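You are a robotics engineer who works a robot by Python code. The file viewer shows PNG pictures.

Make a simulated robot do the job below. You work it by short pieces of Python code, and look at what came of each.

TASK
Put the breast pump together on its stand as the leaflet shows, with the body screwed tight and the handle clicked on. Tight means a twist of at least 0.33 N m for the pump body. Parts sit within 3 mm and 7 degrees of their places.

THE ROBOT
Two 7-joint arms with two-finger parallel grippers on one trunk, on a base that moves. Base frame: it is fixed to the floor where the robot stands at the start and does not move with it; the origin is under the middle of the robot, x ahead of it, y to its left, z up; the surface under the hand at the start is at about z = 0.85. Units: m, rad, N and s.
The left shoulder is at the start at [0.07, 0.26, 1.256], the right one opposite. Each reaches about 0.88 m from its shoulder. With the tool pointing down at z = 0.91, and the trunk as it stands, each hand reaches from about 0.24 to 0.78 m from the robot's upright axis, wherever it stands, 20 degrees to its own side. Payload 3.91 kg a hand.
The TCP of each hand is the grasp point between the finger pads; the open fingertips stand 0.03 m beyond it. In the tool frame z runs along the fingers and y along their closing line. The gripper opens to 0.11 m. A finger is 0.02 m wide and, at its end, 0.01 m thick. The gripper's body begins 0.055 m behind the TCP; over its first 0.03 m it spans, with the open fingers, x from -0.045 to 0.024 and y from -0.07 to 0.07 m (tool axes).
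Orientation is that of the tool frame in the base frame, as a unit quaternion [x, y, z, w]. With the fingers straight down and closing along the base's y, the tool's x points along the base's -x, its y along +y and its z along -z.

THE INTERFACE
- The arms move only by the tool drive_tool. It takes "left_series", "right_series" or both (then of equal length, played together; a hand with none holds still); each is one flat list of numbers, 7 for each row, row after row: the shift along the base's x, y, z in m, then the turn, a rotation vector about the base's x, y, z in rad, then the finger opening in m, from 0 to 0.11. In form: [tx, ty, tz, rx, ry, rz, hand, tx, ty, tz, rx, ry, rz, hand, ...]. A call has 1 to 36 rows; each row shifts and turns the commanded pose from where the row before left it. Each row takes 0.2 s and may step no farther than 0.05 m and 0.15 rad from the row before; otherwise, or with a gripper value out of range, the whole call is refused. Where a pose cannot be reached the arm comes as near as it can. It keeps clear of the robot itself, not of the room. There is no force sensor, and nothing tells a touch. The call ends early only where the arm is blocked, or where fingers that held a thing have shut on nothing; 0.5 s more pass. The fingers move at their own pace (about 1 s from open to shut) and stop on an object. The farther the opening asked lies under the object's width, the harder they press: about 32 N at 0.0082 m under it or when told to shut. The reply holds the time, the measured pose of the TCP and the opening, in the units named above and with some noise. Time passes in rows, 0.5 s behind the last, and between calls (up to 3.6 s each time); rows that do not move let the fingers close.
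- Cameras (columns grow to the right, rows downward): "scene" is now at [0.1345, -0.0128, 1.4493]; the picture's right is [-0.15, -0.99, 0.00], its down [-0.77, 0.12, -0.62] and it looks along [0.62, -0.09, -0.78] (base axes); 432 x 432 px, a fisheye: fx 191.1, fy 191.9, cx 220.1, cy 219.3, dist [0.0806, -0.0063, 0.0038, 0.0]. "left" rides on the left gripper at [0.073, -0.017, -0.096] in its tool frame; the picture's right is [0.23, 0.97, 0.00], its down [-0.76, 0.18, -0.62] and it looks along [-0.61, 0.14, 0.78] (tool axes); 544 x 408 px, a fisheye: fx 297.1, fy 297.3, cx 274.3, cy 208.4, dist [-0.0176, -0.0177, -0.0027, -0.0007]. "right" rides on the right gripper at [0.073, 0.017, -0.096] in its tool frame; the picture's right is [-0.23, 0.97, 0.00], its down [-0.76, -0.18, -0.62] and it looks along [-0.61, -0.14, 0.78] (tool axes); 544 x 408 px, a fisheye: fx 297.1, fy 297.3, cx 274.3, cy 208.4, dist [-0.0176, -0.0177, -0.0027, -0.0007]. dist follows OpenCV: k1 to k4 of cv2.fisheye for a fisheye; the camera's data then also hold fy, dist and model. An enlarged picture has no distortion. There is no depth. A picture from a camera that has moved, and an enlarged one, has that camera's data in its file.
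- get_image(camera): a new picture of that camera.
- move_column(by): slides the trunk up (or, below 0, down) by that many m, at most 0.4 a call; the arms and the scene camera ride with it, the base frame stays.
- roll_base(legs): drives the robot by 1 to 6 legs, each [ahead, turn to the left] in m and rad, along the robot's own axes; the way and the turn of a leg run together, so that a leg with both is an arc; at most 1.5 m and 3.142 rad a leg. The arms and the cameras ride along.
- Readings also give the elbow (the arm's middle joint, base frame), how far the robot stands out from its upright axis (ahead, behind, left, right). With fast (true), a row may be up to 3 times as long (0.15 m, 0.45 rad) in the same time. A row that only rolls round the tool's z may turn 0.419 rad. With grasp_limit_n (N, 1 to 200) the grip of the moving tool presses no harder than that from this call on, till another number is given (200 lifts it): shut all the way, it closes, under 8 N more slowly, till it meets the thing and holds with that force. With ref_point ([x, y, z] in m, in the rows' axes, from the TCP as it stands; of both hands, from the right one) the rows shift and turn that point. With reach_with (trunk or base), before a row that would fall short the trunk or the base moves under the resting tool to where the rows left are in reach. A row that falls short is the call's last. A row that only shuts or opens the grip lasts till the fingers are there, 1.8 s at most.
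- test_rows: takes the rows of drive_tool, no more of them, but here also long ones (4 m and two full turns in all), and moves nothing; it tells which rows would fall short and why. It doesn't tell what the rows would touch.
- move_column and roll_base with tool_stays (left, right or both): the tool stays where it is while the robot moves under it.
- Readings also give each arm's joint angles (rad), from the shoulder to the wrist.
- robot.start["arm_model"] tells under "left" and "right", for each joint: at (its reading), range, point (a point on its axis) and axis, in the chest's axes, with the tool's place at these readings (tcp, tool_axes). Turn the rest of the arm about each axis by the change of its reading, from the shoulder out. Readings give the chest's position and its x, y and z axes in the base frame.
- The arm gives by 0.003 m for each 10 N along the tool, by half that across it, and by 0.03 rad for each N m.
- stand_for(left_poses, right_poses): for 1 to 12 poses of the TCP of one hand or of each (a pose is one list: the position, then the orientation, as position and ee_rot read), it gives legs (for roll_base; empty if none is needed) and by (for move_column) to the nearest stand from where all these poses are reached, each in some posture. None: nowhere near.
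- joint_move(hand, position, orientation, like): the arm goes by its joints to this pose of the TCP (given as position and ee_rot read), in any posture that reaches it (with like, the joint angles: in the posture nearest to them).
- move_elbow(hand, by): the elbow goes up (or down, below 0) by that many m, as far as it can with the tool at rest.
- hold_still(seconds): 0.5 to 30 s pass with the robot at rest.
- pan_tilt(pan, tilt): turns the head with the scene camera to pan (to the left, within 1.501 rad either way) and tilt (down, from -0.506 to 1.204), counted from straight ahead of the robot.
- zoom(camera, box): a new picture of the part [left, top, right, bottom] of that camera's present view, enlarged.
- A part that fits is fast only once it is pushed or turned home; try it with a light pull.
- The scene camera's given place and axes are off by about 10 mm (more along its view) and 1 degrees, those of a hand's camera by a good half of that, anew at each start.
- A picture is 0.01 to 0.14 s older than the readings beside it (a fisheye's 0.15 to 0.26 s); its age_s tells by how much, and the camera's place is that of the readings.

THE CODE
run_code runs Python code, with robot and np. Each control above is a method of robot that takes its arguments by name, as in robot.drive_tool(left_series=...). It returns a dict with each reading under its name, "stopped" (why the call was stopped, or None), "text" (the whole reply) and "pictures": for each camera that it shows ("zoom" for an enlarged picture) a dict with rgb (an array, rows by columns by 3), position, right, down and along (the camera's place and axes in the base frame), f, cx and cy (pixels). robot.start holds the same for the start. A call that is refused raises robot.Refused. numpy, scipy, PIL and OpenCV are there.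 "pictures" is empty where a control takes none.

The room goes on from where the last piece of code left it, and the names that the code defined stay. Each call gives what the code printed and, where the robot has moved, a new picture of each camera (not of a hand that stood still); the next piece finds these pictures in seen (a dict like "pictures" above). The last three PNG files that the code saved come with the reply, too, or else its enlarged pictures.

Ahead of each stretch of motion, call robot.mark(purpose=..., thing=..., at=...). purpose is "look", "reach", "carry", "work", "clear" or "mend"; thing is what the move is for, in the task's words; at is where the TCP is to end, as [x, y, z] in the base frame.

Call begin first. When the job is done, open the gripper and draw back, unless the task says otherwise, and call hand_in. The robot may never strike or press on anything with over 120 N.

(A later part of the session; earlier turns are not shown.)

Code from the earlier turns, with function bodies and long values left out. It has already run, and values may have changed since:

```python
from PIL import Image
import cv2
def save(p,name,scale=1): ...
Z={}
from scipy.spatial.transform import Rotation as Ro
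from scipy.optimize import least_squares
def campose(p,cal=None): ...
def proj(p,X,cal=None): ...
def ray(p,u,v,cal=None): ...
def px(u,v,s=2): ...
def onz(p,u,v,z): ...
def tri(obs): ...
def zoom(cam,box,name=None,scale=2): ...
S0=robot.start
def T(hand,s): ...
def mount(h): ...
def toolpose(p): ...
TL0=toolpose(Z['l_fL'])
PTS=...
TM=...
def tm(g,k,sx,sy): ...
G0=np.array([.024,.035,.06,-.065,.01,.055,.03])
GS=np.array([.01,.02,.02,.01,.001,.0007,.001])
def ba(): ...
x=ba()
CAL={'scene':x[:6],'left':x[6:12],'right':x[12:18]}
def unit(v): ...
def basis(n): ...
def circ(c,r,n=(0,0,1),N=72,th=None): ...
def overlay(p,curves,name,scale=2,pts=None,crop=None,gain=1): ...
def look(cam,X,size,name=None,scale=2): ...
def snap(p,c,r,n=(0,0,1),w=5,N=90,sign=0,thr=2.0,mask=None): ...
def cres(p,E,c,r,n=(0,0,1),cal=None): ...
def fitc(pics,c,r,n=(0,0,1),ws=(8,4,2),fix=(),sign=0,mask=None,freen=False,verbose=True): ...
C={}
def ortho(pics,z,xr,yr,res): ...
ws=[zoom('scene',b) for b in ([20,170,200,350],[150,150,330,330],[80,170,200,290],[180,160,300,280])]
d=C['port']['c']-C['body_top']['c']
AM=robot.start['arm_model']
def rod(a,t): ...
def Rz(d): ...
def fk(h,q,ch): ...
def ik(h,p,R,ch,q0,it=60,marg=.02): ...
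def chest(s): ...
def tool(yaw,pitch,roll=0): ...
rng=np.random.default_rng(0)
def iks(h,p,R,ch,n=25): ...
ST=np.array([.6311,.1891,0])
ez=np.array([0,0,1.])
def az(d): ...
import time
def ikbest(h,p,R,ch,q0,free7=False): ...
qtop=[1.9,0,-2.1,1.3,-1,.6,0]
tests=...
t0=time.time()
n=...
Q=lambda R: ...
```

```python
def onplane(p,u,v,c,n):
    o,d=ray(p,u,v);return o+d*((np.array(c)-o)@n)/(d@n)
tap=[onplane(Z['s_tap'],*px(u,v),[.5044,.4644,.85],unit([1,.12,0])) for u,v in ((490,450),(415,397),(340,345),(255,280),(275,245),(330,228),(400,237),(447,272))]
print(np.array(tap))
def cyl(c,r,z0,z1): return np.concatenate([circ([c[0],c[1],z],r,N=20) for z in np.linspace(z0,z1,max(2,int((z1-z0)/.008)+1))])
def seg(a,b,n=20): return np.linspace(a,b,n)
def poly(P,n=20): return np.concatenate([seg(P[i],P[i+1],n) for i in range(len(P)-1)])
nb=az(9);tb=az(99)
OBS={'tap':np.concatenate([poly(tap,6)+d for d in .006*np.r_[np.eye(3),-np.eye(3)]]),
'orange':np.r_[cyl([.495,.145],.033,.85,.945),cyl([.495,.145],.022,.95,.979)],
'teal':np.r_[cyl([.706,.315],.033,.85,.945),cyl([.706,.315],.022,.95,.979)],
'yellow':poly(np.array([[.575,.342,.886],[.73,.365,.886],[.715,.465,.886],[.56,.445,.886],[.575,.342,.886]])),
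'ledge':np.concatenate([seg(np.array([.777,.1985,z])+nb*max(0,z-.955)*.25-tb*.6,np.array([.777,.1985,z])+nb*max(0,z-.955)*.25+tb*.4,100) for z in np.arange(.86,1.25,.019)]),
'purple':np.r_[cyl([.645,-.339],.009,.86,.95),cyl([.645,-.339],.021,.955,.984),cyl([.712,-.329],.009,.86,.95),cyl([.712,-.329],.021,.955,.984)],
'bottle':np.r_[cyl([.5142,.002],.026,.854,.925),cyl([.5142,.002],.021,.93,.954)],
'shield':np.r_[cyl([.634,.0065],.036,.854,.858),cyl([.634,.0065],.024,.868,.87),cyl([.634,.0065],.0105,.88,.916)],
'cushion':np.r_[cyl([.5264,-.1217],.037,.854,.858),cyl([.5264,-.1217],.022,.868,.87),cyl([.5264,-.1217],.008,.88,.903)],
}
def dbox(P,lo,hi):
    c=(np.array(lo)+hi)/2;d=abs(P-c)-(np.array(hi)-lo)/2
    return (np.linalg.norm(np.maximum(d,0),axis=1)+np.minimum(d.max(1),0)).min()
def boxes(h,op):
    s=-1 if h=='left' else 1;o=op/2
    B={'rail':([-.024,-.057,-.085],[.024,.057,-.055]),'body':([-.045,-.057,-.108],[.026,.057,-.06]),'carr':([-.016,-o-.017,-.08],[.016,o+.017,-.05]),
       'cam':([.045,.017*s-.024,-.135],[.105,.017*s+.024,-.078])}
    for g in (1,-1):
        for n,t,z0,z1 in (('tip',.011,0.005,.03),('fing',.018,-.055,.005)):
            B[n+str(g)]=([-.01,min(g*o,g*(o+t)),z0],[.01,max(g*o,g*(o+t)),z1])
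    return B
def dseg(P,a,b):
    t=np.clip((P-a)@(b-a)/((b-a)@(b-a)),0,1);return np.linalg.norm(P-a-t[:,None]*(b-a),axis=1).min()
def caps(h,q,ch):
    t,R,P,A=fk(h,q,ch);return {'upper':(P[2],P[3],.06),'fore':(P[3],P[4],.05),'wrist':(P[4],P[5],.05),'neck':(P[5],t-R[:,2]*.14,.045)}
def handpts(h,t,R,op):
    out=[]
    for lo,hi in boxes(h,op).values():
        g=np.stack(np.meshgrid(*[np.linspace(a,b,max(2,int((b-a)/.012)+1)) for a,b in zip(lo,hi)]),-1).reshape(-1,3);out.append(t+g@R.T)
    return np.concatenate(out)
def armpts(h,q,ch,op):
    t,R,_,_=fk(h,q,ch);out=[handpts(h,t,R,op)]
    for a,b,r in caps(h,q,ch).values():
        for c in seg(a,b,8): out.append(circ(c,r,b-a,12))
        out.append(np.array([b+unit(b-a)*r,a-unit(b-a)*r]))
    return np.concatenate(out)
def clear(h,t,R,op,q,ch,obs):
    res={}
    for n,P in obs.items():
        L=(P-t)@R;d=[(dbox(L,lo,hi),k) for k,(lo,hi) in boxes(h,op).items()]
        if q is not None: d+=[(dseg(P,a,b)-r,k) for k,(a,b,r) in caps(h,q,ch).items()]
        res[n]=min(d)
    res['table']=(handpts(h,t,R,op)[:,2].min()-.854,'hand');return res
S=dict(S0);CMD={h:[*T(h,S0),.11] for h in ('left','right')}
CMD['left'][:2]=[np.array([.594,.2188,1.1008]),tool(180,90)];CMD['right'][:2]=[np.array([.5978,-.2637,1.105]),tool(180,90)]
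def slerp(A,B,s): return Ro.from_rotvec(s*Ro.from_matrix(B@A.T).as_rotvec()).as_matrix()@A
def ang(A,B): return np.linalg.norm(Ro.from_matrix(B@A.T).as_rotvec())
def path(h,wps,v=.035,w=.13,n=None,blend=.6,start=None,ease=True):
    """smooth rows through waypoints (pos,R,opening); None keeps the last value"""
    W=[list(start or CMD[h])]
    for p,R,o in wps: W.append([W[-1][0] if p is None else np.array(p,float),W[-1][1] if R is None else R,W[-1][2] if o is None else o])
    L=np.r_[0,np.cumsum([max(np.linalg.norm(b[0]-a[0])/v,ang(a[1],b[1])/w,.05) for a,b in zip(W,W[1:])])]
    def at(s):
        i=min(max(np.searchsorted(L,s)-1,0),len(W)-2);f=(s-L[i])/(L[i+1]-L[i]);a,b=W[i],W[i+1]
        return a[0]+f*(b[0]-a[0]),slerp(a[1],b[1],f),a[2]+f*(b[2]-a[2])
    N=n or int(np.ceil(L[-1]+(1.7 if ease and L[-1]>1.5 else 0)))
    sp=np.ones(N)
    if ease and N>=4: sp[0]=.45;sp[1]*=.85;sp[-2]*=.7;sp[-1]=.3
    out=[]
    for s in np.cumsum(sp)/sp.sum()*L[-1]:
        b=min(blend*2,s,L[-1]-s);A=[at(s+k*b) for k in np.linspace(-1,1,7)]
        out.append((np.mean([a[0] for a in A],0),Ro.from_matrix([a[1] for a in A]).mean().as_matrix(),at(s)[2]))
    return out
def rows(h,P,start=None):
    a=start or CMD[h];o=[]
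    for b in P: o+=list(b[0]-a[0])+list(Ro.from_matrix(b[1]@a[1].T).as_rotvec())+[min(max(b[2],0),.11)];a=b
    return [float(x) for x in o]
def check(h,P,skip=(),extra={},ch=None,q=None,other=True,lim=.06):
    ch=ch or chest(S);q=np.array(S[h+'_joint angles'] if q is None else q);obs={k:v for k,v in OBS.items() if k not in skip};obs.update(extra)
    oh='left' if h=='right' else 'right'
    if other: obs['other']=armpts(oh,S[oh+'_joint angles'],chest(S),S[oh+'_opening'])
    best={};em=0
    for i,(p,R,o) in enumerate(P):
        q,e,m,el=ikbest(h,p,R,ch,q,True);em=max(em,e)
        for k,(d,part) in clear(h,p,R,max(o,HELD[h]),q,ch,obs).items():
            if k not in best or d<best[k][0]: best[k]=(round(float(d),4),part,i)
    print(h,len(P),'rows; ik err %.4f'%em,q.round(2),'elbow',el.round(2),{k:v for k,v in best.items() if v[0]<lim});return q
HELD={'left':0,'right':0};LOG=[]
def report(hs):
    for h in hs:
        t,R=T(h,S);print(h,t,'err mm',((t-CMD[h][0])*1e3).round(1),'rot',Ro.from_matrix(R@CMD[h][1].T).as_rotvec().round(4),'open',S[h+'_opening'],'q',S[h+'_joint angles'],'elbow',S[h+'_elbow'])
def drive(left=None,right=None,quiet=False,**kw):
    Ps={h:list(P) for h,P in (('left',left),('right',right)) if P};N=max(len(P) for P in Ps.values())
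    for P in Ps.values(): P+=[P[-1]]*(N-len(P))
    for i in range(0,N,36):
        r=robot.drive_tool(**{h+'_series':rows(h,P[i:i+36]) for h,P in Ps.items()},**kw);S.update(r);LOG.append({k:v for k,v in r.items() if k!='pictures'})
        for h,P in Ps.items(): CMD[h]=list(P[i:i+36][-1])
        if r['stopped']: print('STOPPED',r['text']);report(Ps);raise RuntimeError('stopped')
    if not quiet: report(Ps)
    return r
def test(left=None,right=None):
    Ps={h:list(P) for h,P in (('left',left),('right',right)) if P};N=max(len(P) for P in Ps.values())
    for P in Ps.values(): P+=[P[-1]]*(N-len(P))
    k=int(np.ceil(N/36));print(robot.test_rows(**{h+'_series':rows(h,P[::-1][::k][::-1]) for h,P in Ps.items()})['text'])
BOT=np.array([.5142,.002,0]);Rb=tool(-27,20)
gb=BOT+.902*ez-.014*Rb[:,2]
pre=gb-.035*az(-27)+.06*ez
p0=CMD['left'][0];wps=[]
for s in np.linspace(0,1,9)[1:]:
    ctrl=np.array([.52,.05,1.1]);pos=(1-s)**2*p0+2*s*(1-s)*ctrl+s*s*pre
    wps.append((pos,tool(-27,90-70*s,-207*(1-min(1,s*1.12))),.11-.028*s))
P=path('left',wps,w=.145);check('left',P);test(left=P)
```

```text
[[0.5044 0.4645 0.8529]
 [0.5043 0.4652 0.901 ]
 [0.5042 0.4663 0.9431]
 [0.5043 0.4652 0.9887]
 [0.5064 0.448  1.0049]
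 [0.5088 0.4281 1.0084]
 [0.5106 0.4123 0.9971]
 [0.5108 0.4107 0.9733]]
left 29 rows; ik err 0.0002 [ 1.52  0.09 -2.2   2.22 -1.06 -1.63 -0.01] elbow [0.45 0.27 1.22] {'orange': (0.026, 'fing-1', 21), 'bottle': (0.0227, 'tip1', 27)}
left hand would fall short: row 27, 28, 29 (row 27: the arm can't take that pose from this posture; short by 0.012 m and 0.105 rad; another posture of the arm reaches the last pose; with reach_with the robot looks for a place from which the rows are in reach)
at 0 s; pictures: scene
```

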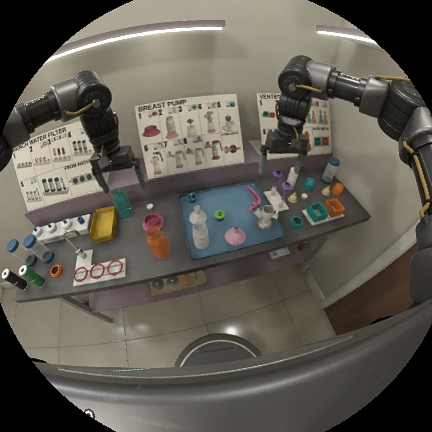

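```python
def manifold(h,p,R,ch,n=60,show=True):
    o=iks(h,p,R,ch,n);o=sorted(o,key=lambda a:a[2][2])
    if show:
        for m,q,el in o[::max(1,len(o)//6)]: print('    m%.2f'%m,q.round(2),el.round(2),'P4',fk(h,q,ch)[2][4].round(3))
    return o
ch0=chest(S);ch1=(np.array([.049,.009,1.256]),Rz(20))
for yaw,pitch in ((-27,20),(-27,28),(-33,25)):
    R=tool(yaw,pitch);print(yaw,pitch,'grasp');manifold('left',BOT+.902*ez-.014*R[:,2],R,ch0)
    print('  lifted');manifold('left',BOT+1.05*ez-.014*R[:,2],R,ch0)
R=tool(-36,22);print('hold');o=manifold('left',ST+.902*ez-.014*R[:,2],R,ch1)
for m,q,el in o[::4]: print(el.round(2),{k:(round(v[0],3),v[1]) for k,v in clear('left',ST+.902*ez-.014*R[:,2],R,.052,q,ch1,OBS).items() if v[0]<.07})
```

```text
-27 20 grasp
    m0.02 [-0.08 -0.12 -0.44  1.99  0.02 -0.75  2.98] [0.07 0.2  0.88] P4 [0.276 0.114 0.942]
    m0.02 [ 0.24  0.26 -1.02  1.98  0.5  -0.79 -2.98] [0.17 0.33 0.9 ] P4 [0.285 0.128 0.939]
    m0.06 [-0.16 -0.34 -0.2   1.99 -0.21 -0.76  2.83] [0.04 0.13 0.9 ] P4 [0.273 0.106 0.943]
    m0.02 [-0.16 -0.38 -0.16  1.99 -0.24 -0.76  2.81] [0.04 0.11 0.91] P4 [0.273 0.105 0.944]
    m0.02 [-0.16 -0.38 -0.16  1.99 -0.25 -0.76  2.81] [0.04 0.11 0.91] P4 [0.273 0.105 0.944]
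    m0.36 [ 0.77  0.38 -1.79  1.96  0.99 -0.92 -2.64] [0.32 0.37 0.99] P4 [0.301 0.144 0.937]
  lifted
    m0.24 [ 0.31 -0.08 -0.86  2.27  1.04 -1.24  2.44] [0.2 0.2 0.9] P4 [0.284 0.066 1.076]
    m0.24 [ 0.37 -0.03 -0.94  2.27  1.11 -1.24  2.48] [0.22 0.22 0.91] P4 [0.284 0.069 1.074]
    m0.02 [ 0.08 -0.38 -0.52  2.28  0.59 -1.23  2.34] [0.12 0.1  0.91] P4 [0.282 0.061 1.081]
    m0.02 [ 0.08 -0.38 -0.52  2.28  0.59 -1.23  2.34] [0.12 0.1  0.91] P4 [0.282 0.061 1.081]
    m0.02 [ 0.61  0.12 -1.25  2.27  1.45 -1.26  2.56] [0.29 0.27 0.95] P4 [0.286 0.073 1.07 ]
    m0.24 [ 1.19  0.32 -1.38  2.27 -1.23 -1.42 -0.65] [0.41 0.35 1.13] P4 [0.373 0.126 1.181]
    m0.24 [ 1.38  0.35 -1.66  2.27 -0.86 -1.42 -0.75] [0.43 0.36 1.18] P4 [0.374 0.132 1.177]
-27 28 grasp
    m0.02 [ 0.01 -0.08 -0.54  2.02  0.17 -0.97  2.98] [0.1  0.21 0.88] P4 [0.288 0.106 0.962]
    m0.09 [-0.1  -0.31 -0.3   2.02 -0.   -0.97  2.77] [0.06 0.13 0.9 ] P4 [0.284 0.093 0.966]
    m0.02 [-0.12 -0.38 -0.24  2.02 -0.05 -0.97  2.71] [0.06 0.11 0.91] P4 [0.283 0.09  0.967]
    m0.51 [ 0.87  0.4  -1.78  2.    0.74 -1.11 -2.4 ] [0.34 0.38 1.02] P4 [0.326 0.15  0.969]
    m0.38 [ 1.17  0.32 -2.18  2.    0.82 -1.18 -2.07] [0.4  0.35 1.1 ] P4 [0.345 0.159 0.981]
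    m0.02 [ 1.45  0.14 -2.55  2.    0.78 -1.26 -1.59] [0.44 0.29 1.19] P4 [0.368 0.159 1.007]
    m0.02 [ 1.45  0.14 -2.55  2.    0.77 -1.26 -1.59] [0.44 0.29 1.19] P4 [0.368 0.159 1.008]
  lifted
    m0.22 [ 0.28 -0.18 -0.36  2.27 -0.64 -1.5  -2.6 ] [0.2  0.18 0.91] P4 [0.34  0.136 1.09 ]
    m0.15 [ 0.26 -0.26 -0.27  2.27 -0.78 -1.51 -2.57] [0.19 0.16 0.91] P4 [0.341 0.137 1.091]
    m0.24 [ 0.43  0.08 -0.71  2.27 -0.08 -1.5  -2.69] [0.25 0.27 0.92] P4 [0.335 0.131 1.087]
    m0.18 [ 0.76  0.29 -1.25  2.27  0.67 -1.51 -2.82] [0.33 0.34 0.99] P4 [0.33  0.123 1.083]
    m0.25 [ 1.96 -0.04 -2.22  2.27 -1.05 -1.15  0.25] [0.43 0.22 1.38] P4 [0.349 0.066 1.221]
    m0.13 [ 2.12 -0.2  -2.44  2.27 -0.76 -1.14  0.3 ] [0.4  0.16 1.43] P4 [0.347 0.064 1.22 ]
    m0.03 [ 2.18 -0.29 -2.54  2.27 -0.62 -1.13  0.32] [0.38 0.14 1.44] P4 [0.346 0.063 1.22 ]
    m0.02 [ 2.19 -0.29 -2.54  2.27 -0.61 -1.13  0.32] [0.38 0.13 1.44] P4 [0.346 0.063 1.22 ]
    m0.02 [ 2.19 -0.29 -2.54  2.27 -0.61 -1.13  0.32] [0.38 0.13 1.44] P4 [0.346 0.063 1.22 ]
-33 25 grasp
    m0.02 [ 0.07  0.08 -0.56  2.01 -0.1  -0.89 -2.98] [0.12 0.27 0.88] P4 [0.306 0.149 0.955]
    m0.06 [ 0.1   0.12 -0.61  2.01 -0.06 -0.89 -2.95] [0.13 0.29 0.88] P4 [0.307 0.15  0.955]
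    m0.02 [-0.09 -0.32 -0.12  2.01 -0.44 -0.93  2.98] [0.07 0.14 0.9 ] P4 [0.297 0.131 0.953]
    m0.03 [-0.09 -0.33 -0.11  2.01 -0.44 -0.93  2.98] [0.07 0.13 0.9 ] P4 [0.296 0.131 0.953]
    m0.51 [ 0.63  0.45 -1.43  2.01  0.43 -0.92 -2.49] [0.28 0.4  0.97] P4 [0.326 0.168 0.963]
    m0.52 [ 0.96  0.45 -1.89  2.    0.65 -0.97 -2.26] [0.35 0.4  1.04] P4 [0.338 0.175 0.97 ]
    m0.30 [ 1.21  0.34 -2.26  1.99  0.84 -1.03 -2.06] [0.4  0.36 1.11] P4 [0.35  0.179 0.977]
    m0.02 [ 1.38  0.2  -2.54  1.98  0.98 -1.09 -1.87] [0.43 0.32 1.16] P4 [0.36  0.18  0.985]
  lifted
    m0.12 [ 0.24 -0.28 -0.6   2.27  0.91 -1.44  2.19] [0.18 0.14 0.91] P4 [0.302 0.066 1.1  ]
    m0.02 [ 0.16 -0.38 -0.47  2.27  0.62 -1.44  2.28] [0.15 0.11 0.92] P4 [0.302 0.07  1.096]
    m0.02 [ 0.16 -0.38 -0.47  2.27  0.62 -1.44  2.28] [0.15 0.11 0.92] P4 [0.302 0.07  1.096]
    m0.02 [ 0.46 -0.08 -0.91  2.27  1.45 -1.45  2.11] [0.25 0.21 0.93] P4 [0.302 0.061 1.105]
    m0.24 [ 1.22  0.42 -1.39  2.27 -0.94 -1.22 -0.96] [0.41 0.39 1.14] P4 [0.386 0.157 1.185]
    m0.24 [ 1.66  0.35 -1.99  2.27 -0.45 -1.21 -0.84] [0.43 0.36 1.28] P4 [0.385 0.151 1.191]
    m0.09 [ 1.98  0.1  -2.48  2.28  0.01 -1.2  -0.72] [0.43 0.28 1.39] P4 [0.383 0.144 1.197]
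hold
    m0.35 [ 0.47  0.13 -0.46  1.52 -0.76 -0.45 -2.65] [0.2  0.38 0.93] P4 [0.426 0.358 0.977]
    m0.81 [ 0.82  0.42 -1.24  1.57 -0.25 -0.27 -2.2 ] [0.24 0.49 1.02] P4 [0.428 0.357 0.995]
    m0.84 [ 1.04  0.44 -1.63  1.58 -0.   -0.26 -1.99] [0.27 0.51 1.07] P4 [0.43  0.357 0.999]
    m0.58 [ 1.24  0.4  -1.98  1.57  0.22 -0.27 -1.8 ] [0.3  0.51 1.13] P4 [0.432 0.358 1.002]
    m0.48 [ 1.29  0.37 -2.09  1.57  0.29 -0.28 -1.74] [0.31 0.5  1.14] P4 [0.433 0.359 1.003]
    m0.14 [ 1.45  0.26 -2.42  1.55  0.51 -0.34 -1.55] [0.34 0.47 1.19] P4 [0.439 0.361 1.006]
    m0.02 [ 1.5   0.2  -2.55  1.54  0.6  -0.37 -1.47] [0.36 0.46 1.2 ] P4 [0.441 0.362 1.008]
[0.2  0.38 0.93] {'tap': (np.float64(0.044), 'wrist'), 'orange': (np.float64(0.026), 'body'), 'teal': (np.float64(0.066), 'rail'), 'yellow': (np.float64(0.039), 'body'), 'table': (np.float64(0.033), 'hand')}
[0.24 0.49 1.02] {'tap': (np.float64(0.043), 'wrist'), 'orange': (np.float64(0.026), 'body'), 'teal': (np.float64(0.066), 'rail'), 'yellow': (np.float64(0.039), 'body'), 'table': (np.float64(0.033), 'hand')}
[0.3  0.51 1.12] {'tap': (np.float64(0.041), 'wrist'), 'orange': (np.float64(0.026), 'body'), 'teal': (np.float64(0.066), 'rail'), 'yellow': (np.float64(0.039), 'body'), 'table': (np.float64(0.033), 'hand')}
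[0.31 0.5  1.14] {'tap': (np.float64(0.039), 'wrist'), 'orange': (np.float64(0.026), 'body'), 'teal': (np.float64(0.066), 'rail'), 'yellow': (np.float64(0.039), 'body'), 'table': (np.float64(0.033), 'hand')}
[0.35 0.47 1.19] {'tap': (np.float64(0.034), 'fore'), 'orange': (np.float64(0.026), 'body'), 'teal': (np.float64(0.066), 'rail'), 'yellow': (np.float64(0.039), 'body'), 'table': (np.float64(0.033), 'hand')}
at 0 s; pictures: none, as the robot has not moved
```

```python
robot.mark(purpose='reach',thing='bottle',at=[0.514,0.002,0.965])
r=robot.roll_base(legs=[[0.055,0.35]]);S.update(r);LOG.append({k:v for k,v in r.items() if k!='pictures'});print(r['text'])
def truepose(h):
    p=robot.get_image(camera=h)['pictures'][h];p['cam']=h;return toolpose(p)
for h in ('left','right'):
    print(h,truepose(h),T(h,S)[0],fk(h,S[h+'_joint angles'],chest(S))[0])
```

```text
time_s: 2.2
left_position: [0.5352, 0.4205, 1.1009]
left_ee_rot: [-0.176, 0.984, 0.0, -0.001]
left_opening: 0.1102
left_joint angles: [1.936, 0.384, -1.885, 1.4, -1.461, 0.363, 2.552]
left_elbow: [0.3111, 0.5029, 1.3751]
right_position: [0.7057, -0.0314, 1.1057]
right_ee_rot: [-0.175, 0.984, -0.001, 0.0]
right_opening: 0.1099
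right_joint angles: [1.96, 0.456, -1.929, 1.386, -1.461, 0.374, 2.459]
right_elbow: [0.5685, -0.2257, 1.3783]
trunk travel left (down, up): [-0.766, 0.174]
robot x, y, heading: [0.0521, 0.0078, 0.35]
stands out: [0.651, 0.284, 0.453, 0.482]
chest position: [0.0536, 0.008, 1.2563]
chest axes: [[0.9382, 0.346, 0.0003], [-0.346, 0.9382, 0.0007], [0.0, -0.0007, 1.0]]
head pan, tilt: [-0.152, 0.897]
left (array([0.5355, 0.4204, 1.1015]), array([[-0.9379, -0.3468, -0.0019],
       [-0.3468,  0.9379,  0.0015],
       [ 0.0012,  0.0021, -1.    ]])) [0.5352 0.4205 1.1009] [0.5346 0.4188 1.1017]
right (array([ 0.7068, -0.0323,  1.1047]), array([[-0.9389, -0.3441, -0.0015],
       [-0.3441,  0.9389,  0.0009],
       [ 0.001 ,  0.0014, -1.    ]])) [ 0.7057 -0.0314  1.1057] [ 0.7052 -0.0328  1.1057]
at 2 s; pictures: scene, right, left
```

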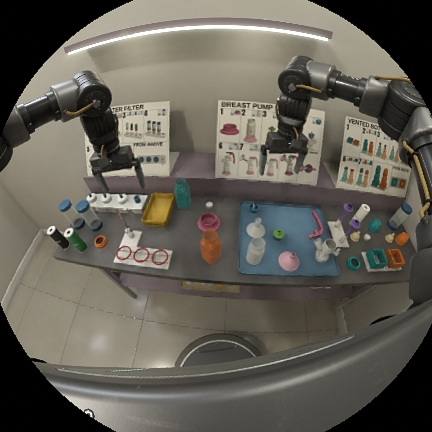

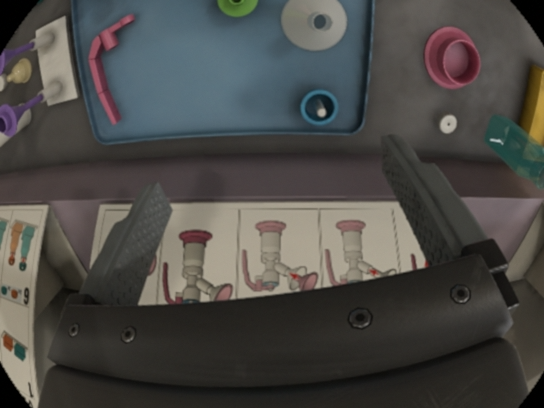

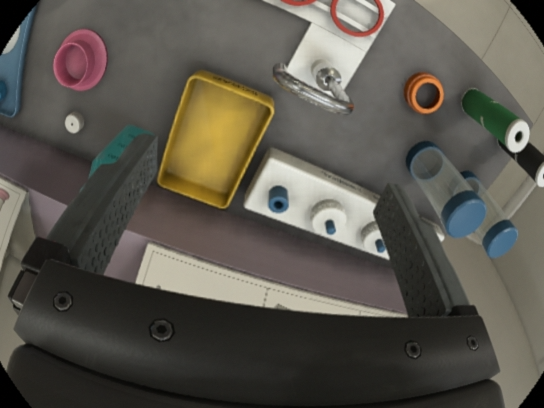

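```python
for h in ('left','right'):
    a=truepose(h);b=T(h,S);CMD[h][:2]=[(a[0]+b[0])/2,tool(180+20.2,90)]
VC={}
for p in Z.values(): p['view']=(p['cam'],0.0)
def campose(p,cal=None):
    cal=cal or {**CAL,**VC}
    c=cal[p['cam']]+cal.get(p.get('view'),0)
    if 'R0' not in p:
        U,_,Vt=np.linalg.svd(np.array([p['right'],p['down'],p['along']],float).T);p['R0']=U@Vt
    R=p['R0'];t=np.linalg.norm(c[3:])
    return np.array(p['position'])+R@c[:3], (R@rod(c[3:]/t,t) if t>0 else R)
def zoom(cam,box,name=None,scale=2):
    p=robot.zoom(camera=cam,box=[float(b) for b in box])['pictures']['zoom'];p['cam']=cam;p['view']=(cam,S['time_s'])
    if name: save(p,name,scale)
    return p
RAW={}
def raw(cam):
    k=(cam,S['time_s'])
    if k not in RAW:
        p=robot.get_image(camera=cam)['pictures'][cam];p['cam']=cam;p['view']=k
        if 'model' not in p: p.update(model='fisheye',fy=191.9,dist=[0.0806,-0.0063,0.0038,0])
        RAW[k]=p
    return RAW[k]
def look(cam,X,size,name=None,scale=2):
    p=raw(cam);u,v=proj(p,np.array(X,float))[0];H,W=p['rgb'].shape[:2]
    h=max(size/2/np.linalg.norm(np.array(X)-p['position'])*p['f'],W/20)
    h2=max(min(h,u,W-u),8);h3=max(min(h,v,H-v),8)
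    return zoom(cam,np.round([max(0,u-h2),max(0,v-h3),min(W,u+h2),min(H,v+h3)]),name,scale)
C['cap']=fitc([Z['s_stand'],Z['l_cap']],[.7204,.2092,.8617],.0016,ws=(3,2),sign=1)
SG=dict(valve_disc=0,valve_hole=1,shield_top=-1,shield_rim=-1,dia_rim=-1,stand_top=-1,stand_foot=0,body_top=-1,cush_hole=1,cush_rim=-1,bot_in=1,cap=1)
LM={k:dict(c=C[k]['c'].copy(),r=C[k]['r'],sign=s,obs=[(p,E[::2]) for p,E in C[k]['obs']],live=True) for k,s in SG.items()}
def locate(p,c,r,n=(0,0,1),sign=0,ws=(10,5,2),mask=None):
    """snap a known circle in one picture: shift only across the line of sight"""
    o,_=campose(p);a,b=basis(np.array(c)-o);x=np.zeros(2)
    rp=r/np.linalg.norm(np.array(c)-o)*p['f']
    for w in ws:
        w=min(w,max(2,rp*.7));E=snap(p,c+a*x[0]+b*x[1],r,n,w,sign=sign,mask=mask)
        if len(E)<15: return None
        s=least_squares(lambda y:cres(p,E,c+a*y[0]+b*y[1],r,n),x,loss='cauchy',f_scale=max(.4,w/6),x_scale=.001);x=s.x
    return c+a*x[0]+b*x[1],E[abs(s.fun)<1.5],np.median(abs(s.fun))
def observe(cam,names=None,minn=40):
    P=raw(cam);H,W=P['rgb'].shape[:2];out=[]
    for k in names or LM:
        L=LM[k];u,v=proj(P,L['c'])[0]
        if not L['live'] or not(9<u<W-9 and 3<v<H-9): continue
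        p=look(cam,L['c'],max(L['r']*3,.04));z=locate(p,L['c'],L['r'],sign=L['sign'])
        ok=z is not None and len(z[1])>=minn and z[2]<.7
        if ok: L['obs'].append(({k_:v_ for k_,v_ in p.items() if k_ not in('sm',)},z[1][::2]))
        out.append(f"{k}:{'ok' if ok else 'no'}"+(f" {((z[0]-L['c'])*1e3).round(1)} n{len(z[1])} m{z[2]:.2f}" if z is not None else ''))
    print(cam,'; '.join(out))
from scipy.sparse import lil_matrix
G=x[18:25].copy();PX={n:x[25+3*i:28+3*i].copy() for i,n in enumerate(PTS) if n in('dia','pin','teal','leafL','plate')}
VS={'scene':np.array([.0007]*3+[.0015]*3),'left':np.array([.0005]*3+[.0015]*3),'right':np.array([.0005]*3+[.0015]*3)}
def toolnow(p,cal=None):
    """tool pose of a hand picture, with its view's correction"""
    cal=cal or {**CAL,**VC};o,R=campose(p,{p['cam']:np.zeros(6),p['view']:cal.get(p['view'],0)});m,M=mount(p['cam']);R=R@M.T;return o-R@m,R
def BA(show=True):
    views=sorted({p['view'] for L in LM.values() for p,_ in L['obs']})
    var={**{k:CAL[k] for k in CAL},'G':G,**{v:VC.get(v,np.zeros(6)) for v in views},**{'L'+k:np.r_[L['c'],L['r']] for k,L in LM.items()},**{'P'+k:v for k,v in PX.items()}}
    var={k:np.array(v,float) for k,v in var.items()};F=[]
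    F.append((['scene'],lambda V:V['scene']/np.array([.007,.007,.012,.012,.012,.012]),0))
    for h in('left','right'): F.append(([h],lambda V,h=h:V[h]/np.array([.004,.004,.006,.007,.007,.007]),0))
    F.append((['G'],lambda V:(V['G']-G0)/GS,0))
    for v in views: F.append(([v],lambda V,v=v:V[v]/VS[v[0]],0))
    for k,L in LM.items():
        x0=np.r_[L['c'],L['r']];F.append((['L'+k],lambda V,k=k,x0=x0,L=L:(V['L'+k]-np.r_[x0[:3],L.get('r0',x0[3])])/[.02,.02,.02,.00005 if 'r0' in L else .005],0))
        for p,E in L['obs']:
            if len(E): F.append((['L'+k,p['cam'],p['view']],lambda V,k=k,p=p,E=E:cres(p,E,V['L'+k][:3],V['L'+k][3],cal=V)/1.5,.5))
    for n in PX:
        for k,u,v,s in PTS[n]: F.append((['P'+n,Z[k]['cam'],Z[k]['view']],lambda V,n=n,k=k,u=u,v=v,s=s:(proj(Z[k],V['P'+n],V)[0]-px(u,v))*2/s,2))
    for k,tp,kind,sx,sy,u,v,s in TM:
        hp=Z['l_fL'] if tp is TL0 else Z['r_fL']
        F.append((list({'G',Z[k]['cam'],Z[k]['view'],hp['view']}),lambda V,k=k,hp=hp,kind=kind,sx=sx,sy=sy,u=u,v=v,s=s:(proj(Z[k],(lambda t:t[0]+t[1]@tm(V['G'],kind,sx,sy))(toolnow(hp,V)),V)[0]-px(u,v))*2/s,2))
    ix={};n=0
    for k,v in var.items(): ix[k]=np.arange(n,n+len(v));n+=len(v)
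    for it in range(4):
        Hh=np.zeros((n,n));g=np.zeros(n)
        for ks,f,c in F:
            r=f(var);J=[]
            for k in ks:
                for j in range(len(var[k])):
                    var[k][j]+=1e-6;J.append((f(var)-r)/1e-6);var[k][j]-=1e-6
            J=np.array(J).T;w=1/(1+(r/c)**2) if c else np.ones(len(r));I=np.concatenate([ix[k] for k in ks])
            Hh[np.ix_(I,I)]+=J.T@(J*w[:,None]);g[I]+=J.T@(w*r)
        d=-np.linalg.solve(Hh,g)
        for k in var: var[k]+=d[ix[k]]
    sd=np.sqrt(np.diag(np.linalg.inv(Hh)));G[:]=var['G']
    for k in CAL: CAL[k]=var[k]
    for v in views: VC[v]=var[v]
    for k,L in LM.items(): L['c']=var['L'+k][:3];L['r']=var['L'+k][3];L['sd']=sd[ix['L'+k]]
    for k in PX: PX[k]=var['P'+k]
    if show:
        for k in CAL: print(k,CAL[k],sd[ix[k]])
        print('G',G)
        for v in views:
            if v[1]==S['time_s'] or show==2: print(v,(VC[v]*1e3).round(1))
        for k,L in LM.items():
            if L['live']: print(k,L['c'],'%.4f'%L['r'],(L['sd']*1e3).round(1))
for c in ('scene','left','right'): observe(c)
t0=time.time();BA(2);print(time.time()-t0)
Z['r_leaf']=zoom('right',[150,205,250,305],'a.png')
Z['r_handle2']=look('right',[.70,-.23,.865],.2,'b.png')
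Z['s_body2']=look('scene',[.64,-.235,.885],.2,'c.png')
```

```text
c [0.7206 0.2093 0.8614] r 0.0018  n [90, 90] med 0.16
scene valve_disc:ok [-0.8 -1.5 -0.3] n89 m0.16; valve_hole:ok [-0.8 -1.6 -0.2] n90 m0.15; shield_top:ok [-0.4 -1.7 -0.2] n85 m0.20; shield_rim:ok [-0.4 -1.6 -0.2] n67 m0.20; dia_rim:ok [-0.3 -1.8 -0.2] n90 m0.12; stand_top:ok [ 0.1 -1.4 -0.3] n88 m0.33; stand_foot:ok [ 0.  -1.4 -0.3] n72 m0.12; body_top:ok [-1.2 -1.9  0.2] n86 m0.23; cush_hole:ok [-0.9 -2.   0. ] n90 m0.18; cush_rim:ok [-0.9 -1.8  0. ] n84 m0.08; bot_in:ok [-0.4 -1.8 -0.1] n89 m0.25; cap:ok [ 0.3 -1.5 -0.1] n90 m0.10
left stand_top:ok [-0.3 -0.8  0.3] n89 m0.13; stand_foot:ok [-0.4 -0.8  0.3] n72 m0.06; cap:ok [-0.1 -0.6  0.3] n68 m0.30
right shield_top:no [-0.2 -0.3 -0. ] n20 m0.47; shield_rim:ok [ 0.5 -1.2 -0.2] n90 m0.23; dia_rim:ok [ 0.6 -1.2 -0. ] n90 m0.20; stand_top:ok [ 0.6 -0.3 -0.2] n89 m0.44; stand_foot:ok [ 0.6 -0.5 -0.3] n74 m0.22; cap:ok [ 0.7 -0.1  0.1] n64 m0.35
scene [-0.004   0.003   0.0193  0.0134 -0.0062 -0.0132] [0.001  0.0014 0.0014 0.0021 0.0016 0.0015]
left [-0.0002 -0.0037  0.008   0.0025  0.0018  0.0002] [0.0002 0.0007 0.0013 0.002  0.0012 0.001 ]
right [ 0.004  -0.0024  0.0036  0.007  -0.0033 -0.0039] [0.0002 0.0007 0.0013 0.002  0.0013 0.001 ]
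G [ 0.0228  0.0253  0.046  -0.0642  0.0096  0.0556  0.0293]
('left', 0.0) [-0.5  0.1 -0.2  0.3  0.3  0.7]
('left', 2.2) [-0.1  0.   0.3 -0.2 -0.1  0.2]
('right', 0.0) [-0.4  0.3 -0.4 -0.4 -0.1 -0.1]
('right', 2.2) [ 0.8 -0.3  0.4  0.1  0.7 -0.6]
('scene', 0.0) [ 0.5  0.2 -0.3  0.3  0.3  0.4]
('scene', 2.2) [-0.6 -0.1  0.4 -0.1 -0.4 -0.6]
valve_disc [ 0.6196 -0.0772  0.8765] 0.0206 [0.8 0.4 1.5 0.1]
valve_hole [ 0.6197 -0.0772  0.8867] 0.0055 [0.8 0.4 1.5 0.1]
shield_top [0.6348 0.0061 0.9147] 0.0102 [0.8 0.4 1.5 0.1]
shield_rim [0.6347 0.006  0.8554] 0.0362 [0.8 0.4 1.6 0.1]
dia_rim [0.733  0.0263 0.8744] 0.0214 [0.9 0.4 1.6 0.1]
stand_top [0.6316 0.1888 0.8775] 0.0294 [0.8 0.4 1.5 0.1]
stand_foot [0.6316 0.1888 0.8525] 0.0429 [0.8 0.4 1.6 0.1]
body_top [ 0.5681 -0.2461  0.9365] 0.0215 [0.8 0.5 1.5 0.1]
cush_hole [ 0.5267 -0.1223  0.9028] 0.0064 [0.7 0.4 1.5 0. ]
cush_rim [ 0.5267 -0.1224  0.8554] 0.0369 [0.8 0.5 1.6 0.1]
bot_in [0.5151 0.0015 0.9529] 0.0191 [0.7 0.4 1.5 0.1]
cap [0.721  0.2091 0.8608] 0.0019 [0.9 0.5 1.6 0. ]
0.46267104148864746
at 2 s; pictures: a.png, b.png, c.png
```

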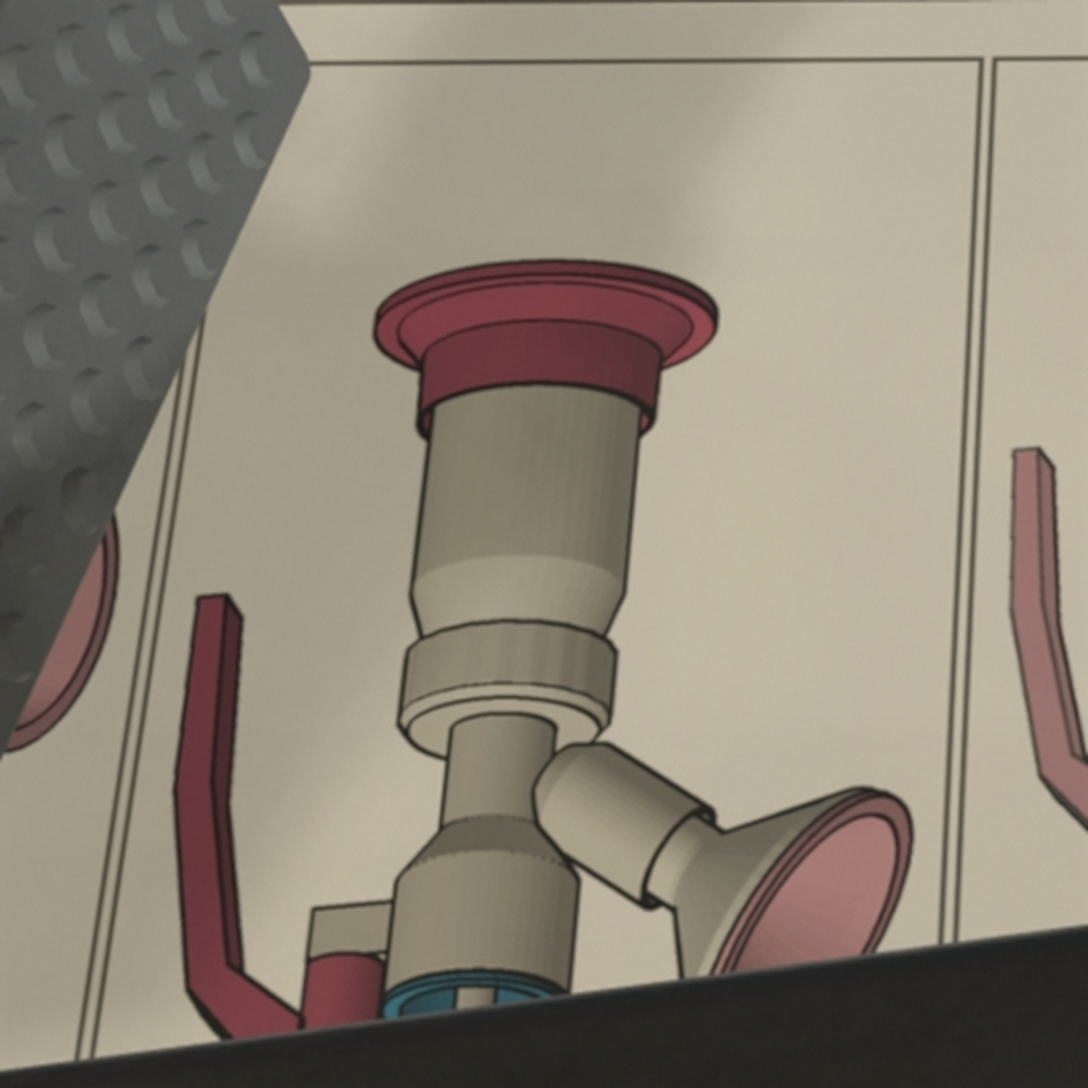

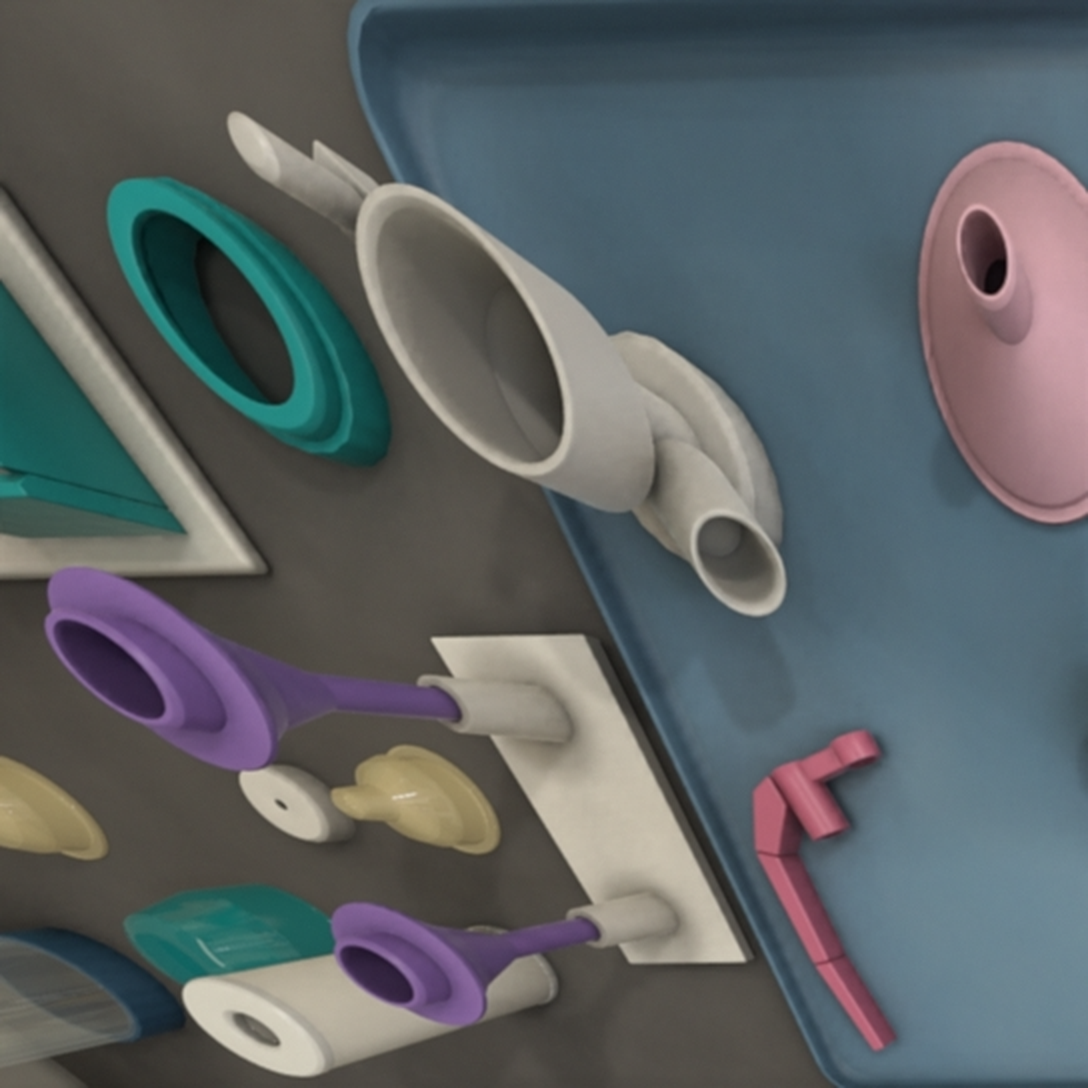

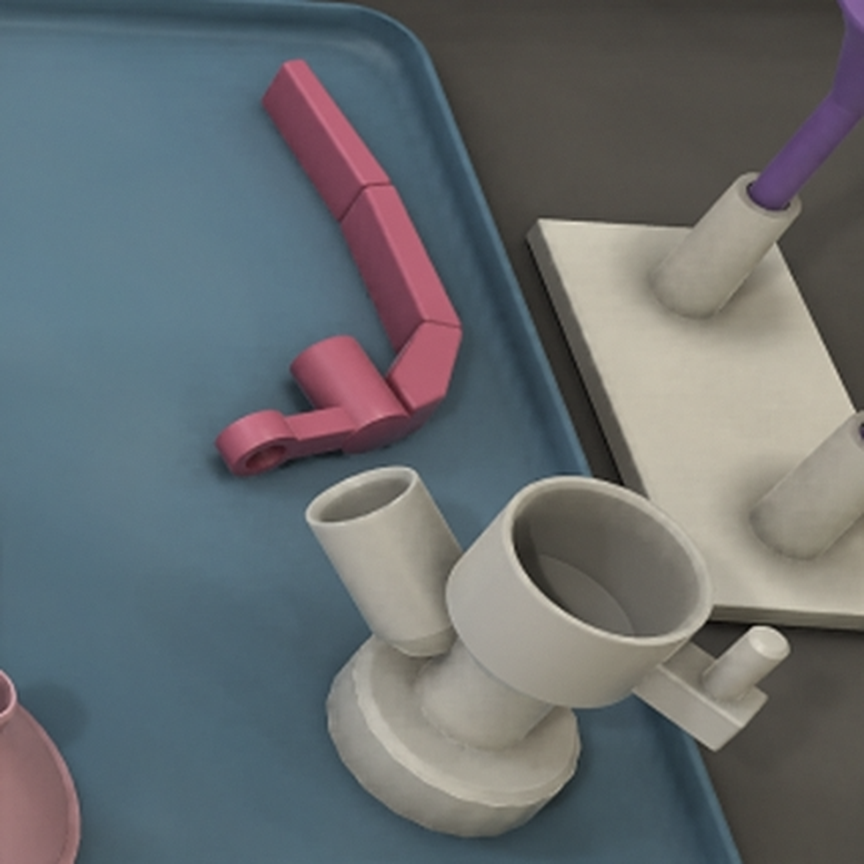

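```python
def xy(c): return np.array([c[0],c[1],0.])
ST=xy(LM['stand_top']['c']);BOT=xy(LM['bot_in']['c'])
PR=path('right',[(BOT+[.03,0,1.06],tool(-135,90),.07),(BOT+1.003*ez,tool(-130,90),.062)])
RH=tool(-36,22);HOLD=ST+.901*ez-.015*RH[:,2];PREH=HOLD-.065*RH[:,2]+.01*ez
p0=CMD['left'][0];wps=[]
for s in np.linspace(0,1,11)[1:]:
    c1=np.array([.56,.27,1.14]);c2=np.array([.58,.22,1.10]);pos=(1-s)**3*p0+3*s*(1-s)**2*c1+3*s*s*(1-s)*c2+s**3*PREH
    wps.append((pos,tool(-36,90-68*min(1,s*1.05),-236.2*(1-min(1,s*1.25))),.11-.036*min(1,2*s)))
PL=path('left',wps,w=.14)
check('right',PR);check('left',PL);test(left=PL,right=PR)
print([round(ang(a[1],b[1]),3) for a,b in zip(PL,PL[1:])])
```

```text
right 9 rows; ik err 0.0002 [ 1.96  0.37 -2.1   2.16 -1.06  0.1   2.77] elbow [ 0.57 -0.2   1.38] {'bottle': (0.021, 'tip1', 8)}
left 35 rows; ik err 0.0001 [ 0.84  0.6  -1.27  1.82 -0.25 -0.33 -2.1 ] elbow [0.2  0.54 1.04] {'tap': (0.0579, 'wrist', 34), 'orange': (0.0276, 'fing1', 33), 'yellow': (0.0503, 'body', 34)}
every row is in reach
[np.float64(0.117), np.float64(0.137), np.float64(0.137), np.float64(0.137), np.float64(0.137), np.float64(0.137), np.float64(0.137), np.float64(0.137), np.float64(0.137), np.float64(0.137), np.float64(0.137), np.float64(0.137), np.float64(0.137), np.float64(0.137), np.float64(0.137), np.float64(0.137), np.float64(0.137), np.float64(0.137), np.float64(0.137), np.float64(0.137), np.float64(0.137), np.float64(0.137), np.float64(0.137), np.float64(0.137), np.float64(0.137), np.float64(0.137), np.float64(0.137), np.float64(0.137), np.float64(0.137), np.float64(0.125), np.float64(0.097), np.float64(0.08), np.float64(0.046), np.float64(0.015)]
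at 2 s; pictures: scene
```

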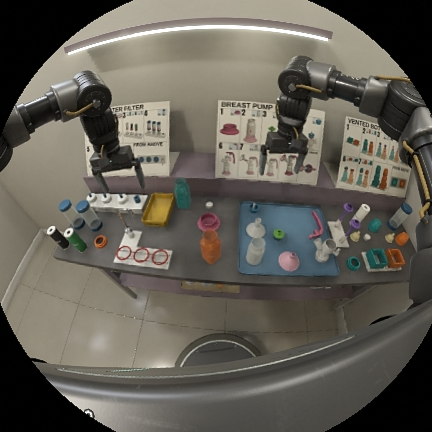

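```python
MID=PREH+[.004,0,.105];wps=[]
for s in np.linspace(0,1,11)[1:]:
    c1=np.array([.565,.25,1.14]);pos=(1-s)**2*p0+2*s*(1-s)*c1+s*s*MID
    wps.append((pos,tool(-36,90-66*s,-236.2*(1-min(1,s*1.1))),.11-.036*min(1,2*s)))
PL=path('left',wps,w=.142)
PR=path('right',[(BOT+[.03,0,1.06],tool(-122,90),.07),(BOT+1.003*ez,tool(-115,90),.062)],n=16)
check('left',PL);test(left=PL,right=PR)
robot.mark(purpose='reach',thing='bottle',at=(BOT+.968*ez).tolist())
drive(left=PL,right=PR)
for c in ('scene','left','right'): observe(c)
```

```text
left 33 rows; ik err 0.0001 [ 1.15  0.64 -1.34  1.98 -0.44 -0.43 -1.74] elbow [0.24 0.57 1.13] {}
every row is in reach
left [0.5761 0.2327 1.0464] err mm [0.5 0.3 0.4] rot [-0.0004 -0.0024  0.0006] open 0.0751 q [1.662, 0.559, -2.145, 1.984, 0.117, -0.405, -1.538] elbow [0.2851, 0.5602, 1.2711]
right [0.5152 0.0046 1.0019] err mm [ 0.1  3.1 -1.1] rot [-0.0034 -0.0021  0.0016] open 0.0609 q [1.937, 0.38, -2.065, 2.162, -1.1, 0.094, 2.508] elbow [0.5677, -0.1991, 1.3735]
scene valve_disc:ok [0.3 0.6 0.1] n90 m0.10; valve_hole:ok [0.3 0.5 0.1] n90 m0.11; shield_top:no; shield_rim:no [0.6 2.1 0.3] n19 m0.53; dia_rim:no [3.1 0.4 2.9] n17 m0.34; stand_top:ok [-0.   0.5  0.1] n88 m0.12; stand_foot:ok [0.  0.5 0.1] n72 m0.12; body_top:ok [0.4 0.4 0.1] n88 m0.17; cush_hole:ok [ 0.2  0.5 -0. ] n90 m0.13; cush_rim:ok [ 0.1  0.3 -0. ] n82 m0.18; bot_in:ok [0.2 0.7 0. ] n40 m0.12; cap:ok [-0.1  0.4  0.1] n90 m0.12
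left valve_disc:ok [-0.1 -0.4  0.5] n86 m0.21; valve_hole:ok [-0.2 -0.4  0.5] n90 m0.35; shield_top:ok [-0.4 -0.2  0.1] n66 m0.24; shield_rim:ok [ 0.  -0.4  0.4] n41 m0.54; dia_rim:ok [-0.  -0.6  0.6] n83 m0.22; stand_top:ok [-0.1 -0.6  0.2] n80 m0.35; stand_foot:ok [-0.1 -0.7  0.2] n86 m0.36; body_top:ok [-0.6 -0.4  1. ] n40 m0.21; cush_hole:ok [-0.3 -0.2  0.3] n90 m0.21; cush_rim:ok [-0.  -0.2  0.3] n70 m0.21; bot_in:ok [-0.4  0.1 -0.1] n80 m0.19; cap:ok [-0.1 -0.9  0.2] n90 m0.63
right valve_disc:ok [0.5 1.4 0.2] n90 m0.36; valve_hole:ok [0.4 1.3 0.1] n72 m0.49; shield_top:no [-0.3  1.3  0.2] n35 m0.19; shield_rim:ok [0.1 1.5 0.4] n45 m0.21; dia_rim:ok [-0.   1.4  0.4] n49 m0.08; stand_top:ok [-0.4  0.6  0.3] n52 m0.17; stand_foot:ok [-0.3  0.6  0.4] n74 m0.40; bot_in:ok [-0.   1.1  0.4] n76 m0.51; cap:no
at 9 s; pictures: scene, right, left, 125_zoom.png, 126_zoom.png, 127_zoom.png
```

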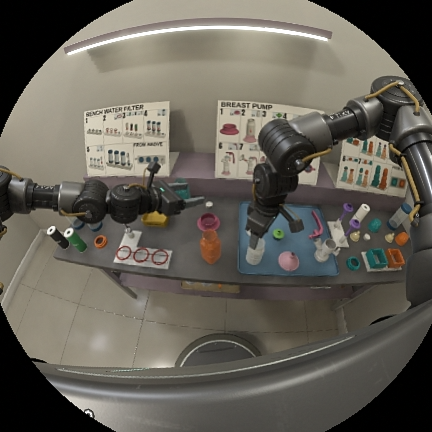

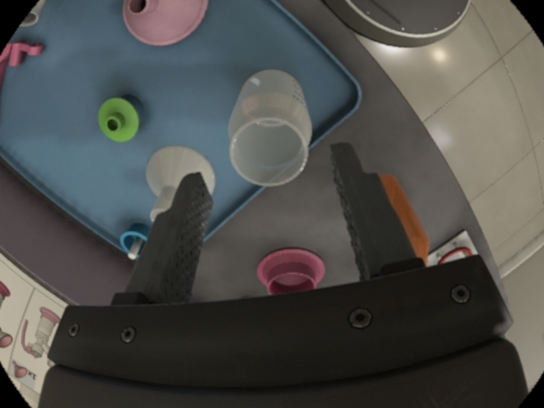

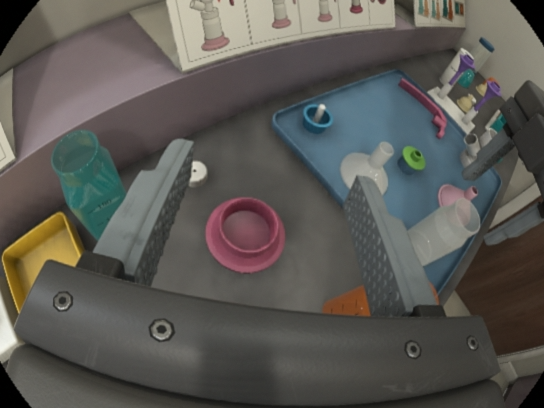

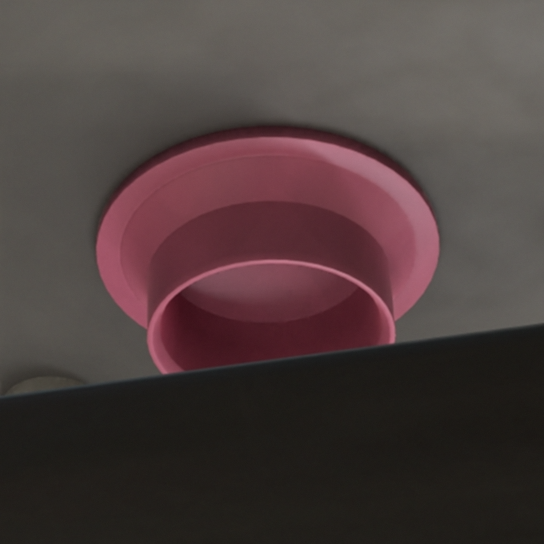

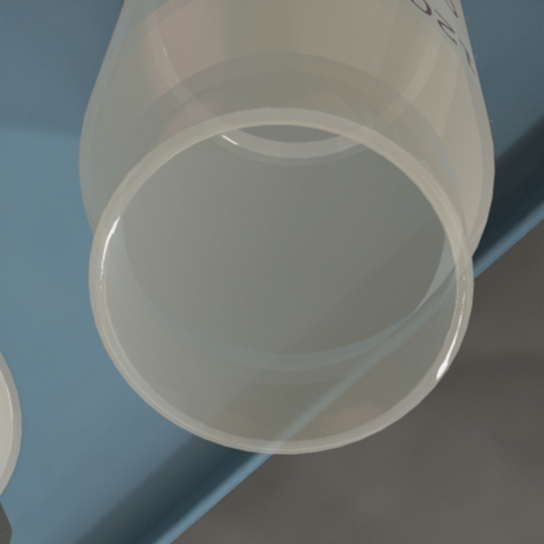

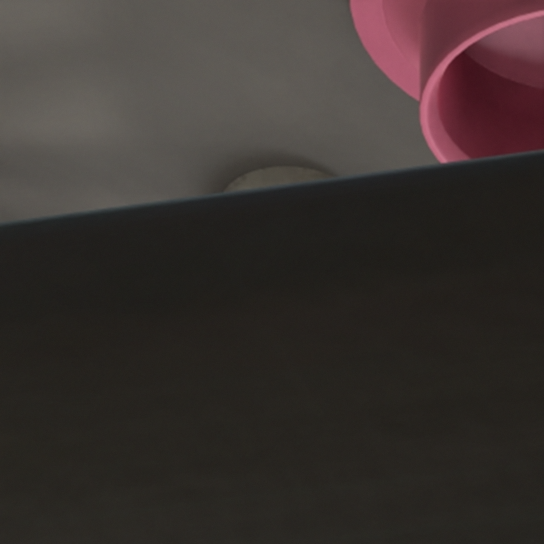

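```python
BA()
def est(h):
    """best estimate of the tool pose: picture-corrected camera pose and the reading"""
    t,R=toolnow(raw(h));a,B=T(h,S);w=.25 if raw(h)['view'] in VC else .5
    return t*(1-w)+a*w,slerp(R,B,w)
def errs(hs=('left','right')):
    for h in hs:
        f=lambda t:(((t[0]-CMD[h][0])*1e3).round(1).tolist(),(Ro.from_matrix(t[1]@CMD[h][1].T).as_rotvec()*1e3).round(1).tolist())
        print(h,'vis',*f(toolnow(raw(h))),'cam',*f(toolpose(raw(h))),'read',*f(T(h,S)),'fk',*f(fk(h,S[h+'_joint angles'],chest(S))))
errs();print(S['chest position'],S['chest axes'],S['robot x, y, heading'])
def blank(): Image.new('RGB',(8,8)).save('z.png')
blank()
```

```text
scene [-0.0043  0.0049  0.0194  0.0159 -0.0056 -0.013 ] [0.0008 0.0007 0.001  0.0012 0.0013 0.0012]
left [ 0.     -0.0045  0.0074 -0.0006  0.0006 -0.    ] [0.0001 0.0003 0.0007 0.001  0.0009 0.0008]
right [ 0.0039 -0.0032  0.0029  0.0047 -0.0035 -0.0032] [0.0002 0.0003 0.0007 0.0012 0.001  0.0008]
G [ 0.0235  0.0254  0.0463 -0.0642  0.0097  0.0561  0.0301]
('left', 9.2) [ 0.  -0.2 -0.4 -0.6 -1.   0. ]
('right', 9.2) [-0.2 -0.4 -0.3  0.7 -0.5  1.1]
('scene', 9.2) [ 0.4  0.1 -0.1  0.1 -0.1  0.2]
valve_disc [ 0.6194 -0.0771  0.8768] 0.0205 [0.4 0.3 0.7 0. ]
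valve_hole [ 0.6194 -0.0771  0.8868] 0.0055 [0.4 0.3 0.7 0. ]
shield_top [0.6345 0.0063 0.9147] 0.0102 [0.4 0.3 0.7 0. ]
shield_rim [0.6346 0.0061 0.8555] 0.0362 [0.4 0.3 0.7 0.1]
dia_rim [0.7329 0.0263 0.8748] 0.0214 [0.5 0.3 0.7 0. ]
stand_top [0.6315 0.1887 0.8777] 0.0294 [0.4 0.3 0.7 0. ]
stand_foot [0.6315 0.1887 0.8527] 0.0429 [0.4 0.3 0.7 0.1]
body_top [ 0.5676 -0.2459  0.9368] 0.0214 [0.5 0.4 0.8 0. ]
cush_hole [ 0.5264 -0.1221  0.9028] 0.0064 [0.4 0.4 0.7 0. ]
cush_rim [ 0.5265 -0.1222  0.8554] 0.0369 [0.4 0.4 0.8 0.1]
bot_in [0.5147 0.0017 0.9529] 0.0191 [0.4 0.3 0.7 0. ]
cap [0.7209 0.209  0.8612] 0.0020 [0.5 0.3 0.8 0. ]
left vis [1.0, 0.7, -1.5] [-0.0, -0.1, -1.2] cam [1.0, 0.5, -1.8] [-1.1, -0.3, -1.5] read [0.5, 0.3, 0.4] [-0.4, -2.4, 0.6] fk [1.5, 1.0, -0.1] [0.8, -2.5, -1.1]
right vis [0.6, 1.6, -1.2] [-4.5, -3.1, -0.3] cam [0.7, 2.2, -1.2] [-4.2, -3.7, 0.8] read [0.1, 3.1, -1.1] [-3.4, -2.1, 1.6] fk [-0.2, 1.9, -0.8] [-4.0, -3.0, 0.8]
[0.0544, 0.0096, 1.2565] [[0.9382, 0.346, -0.0002], [-0.346, 0.9382, 0.0], [0.0002, 0.0001, 1.0]] [0.0521, 0.0077, 0.35]
at 9 s; pictures: z.png
```

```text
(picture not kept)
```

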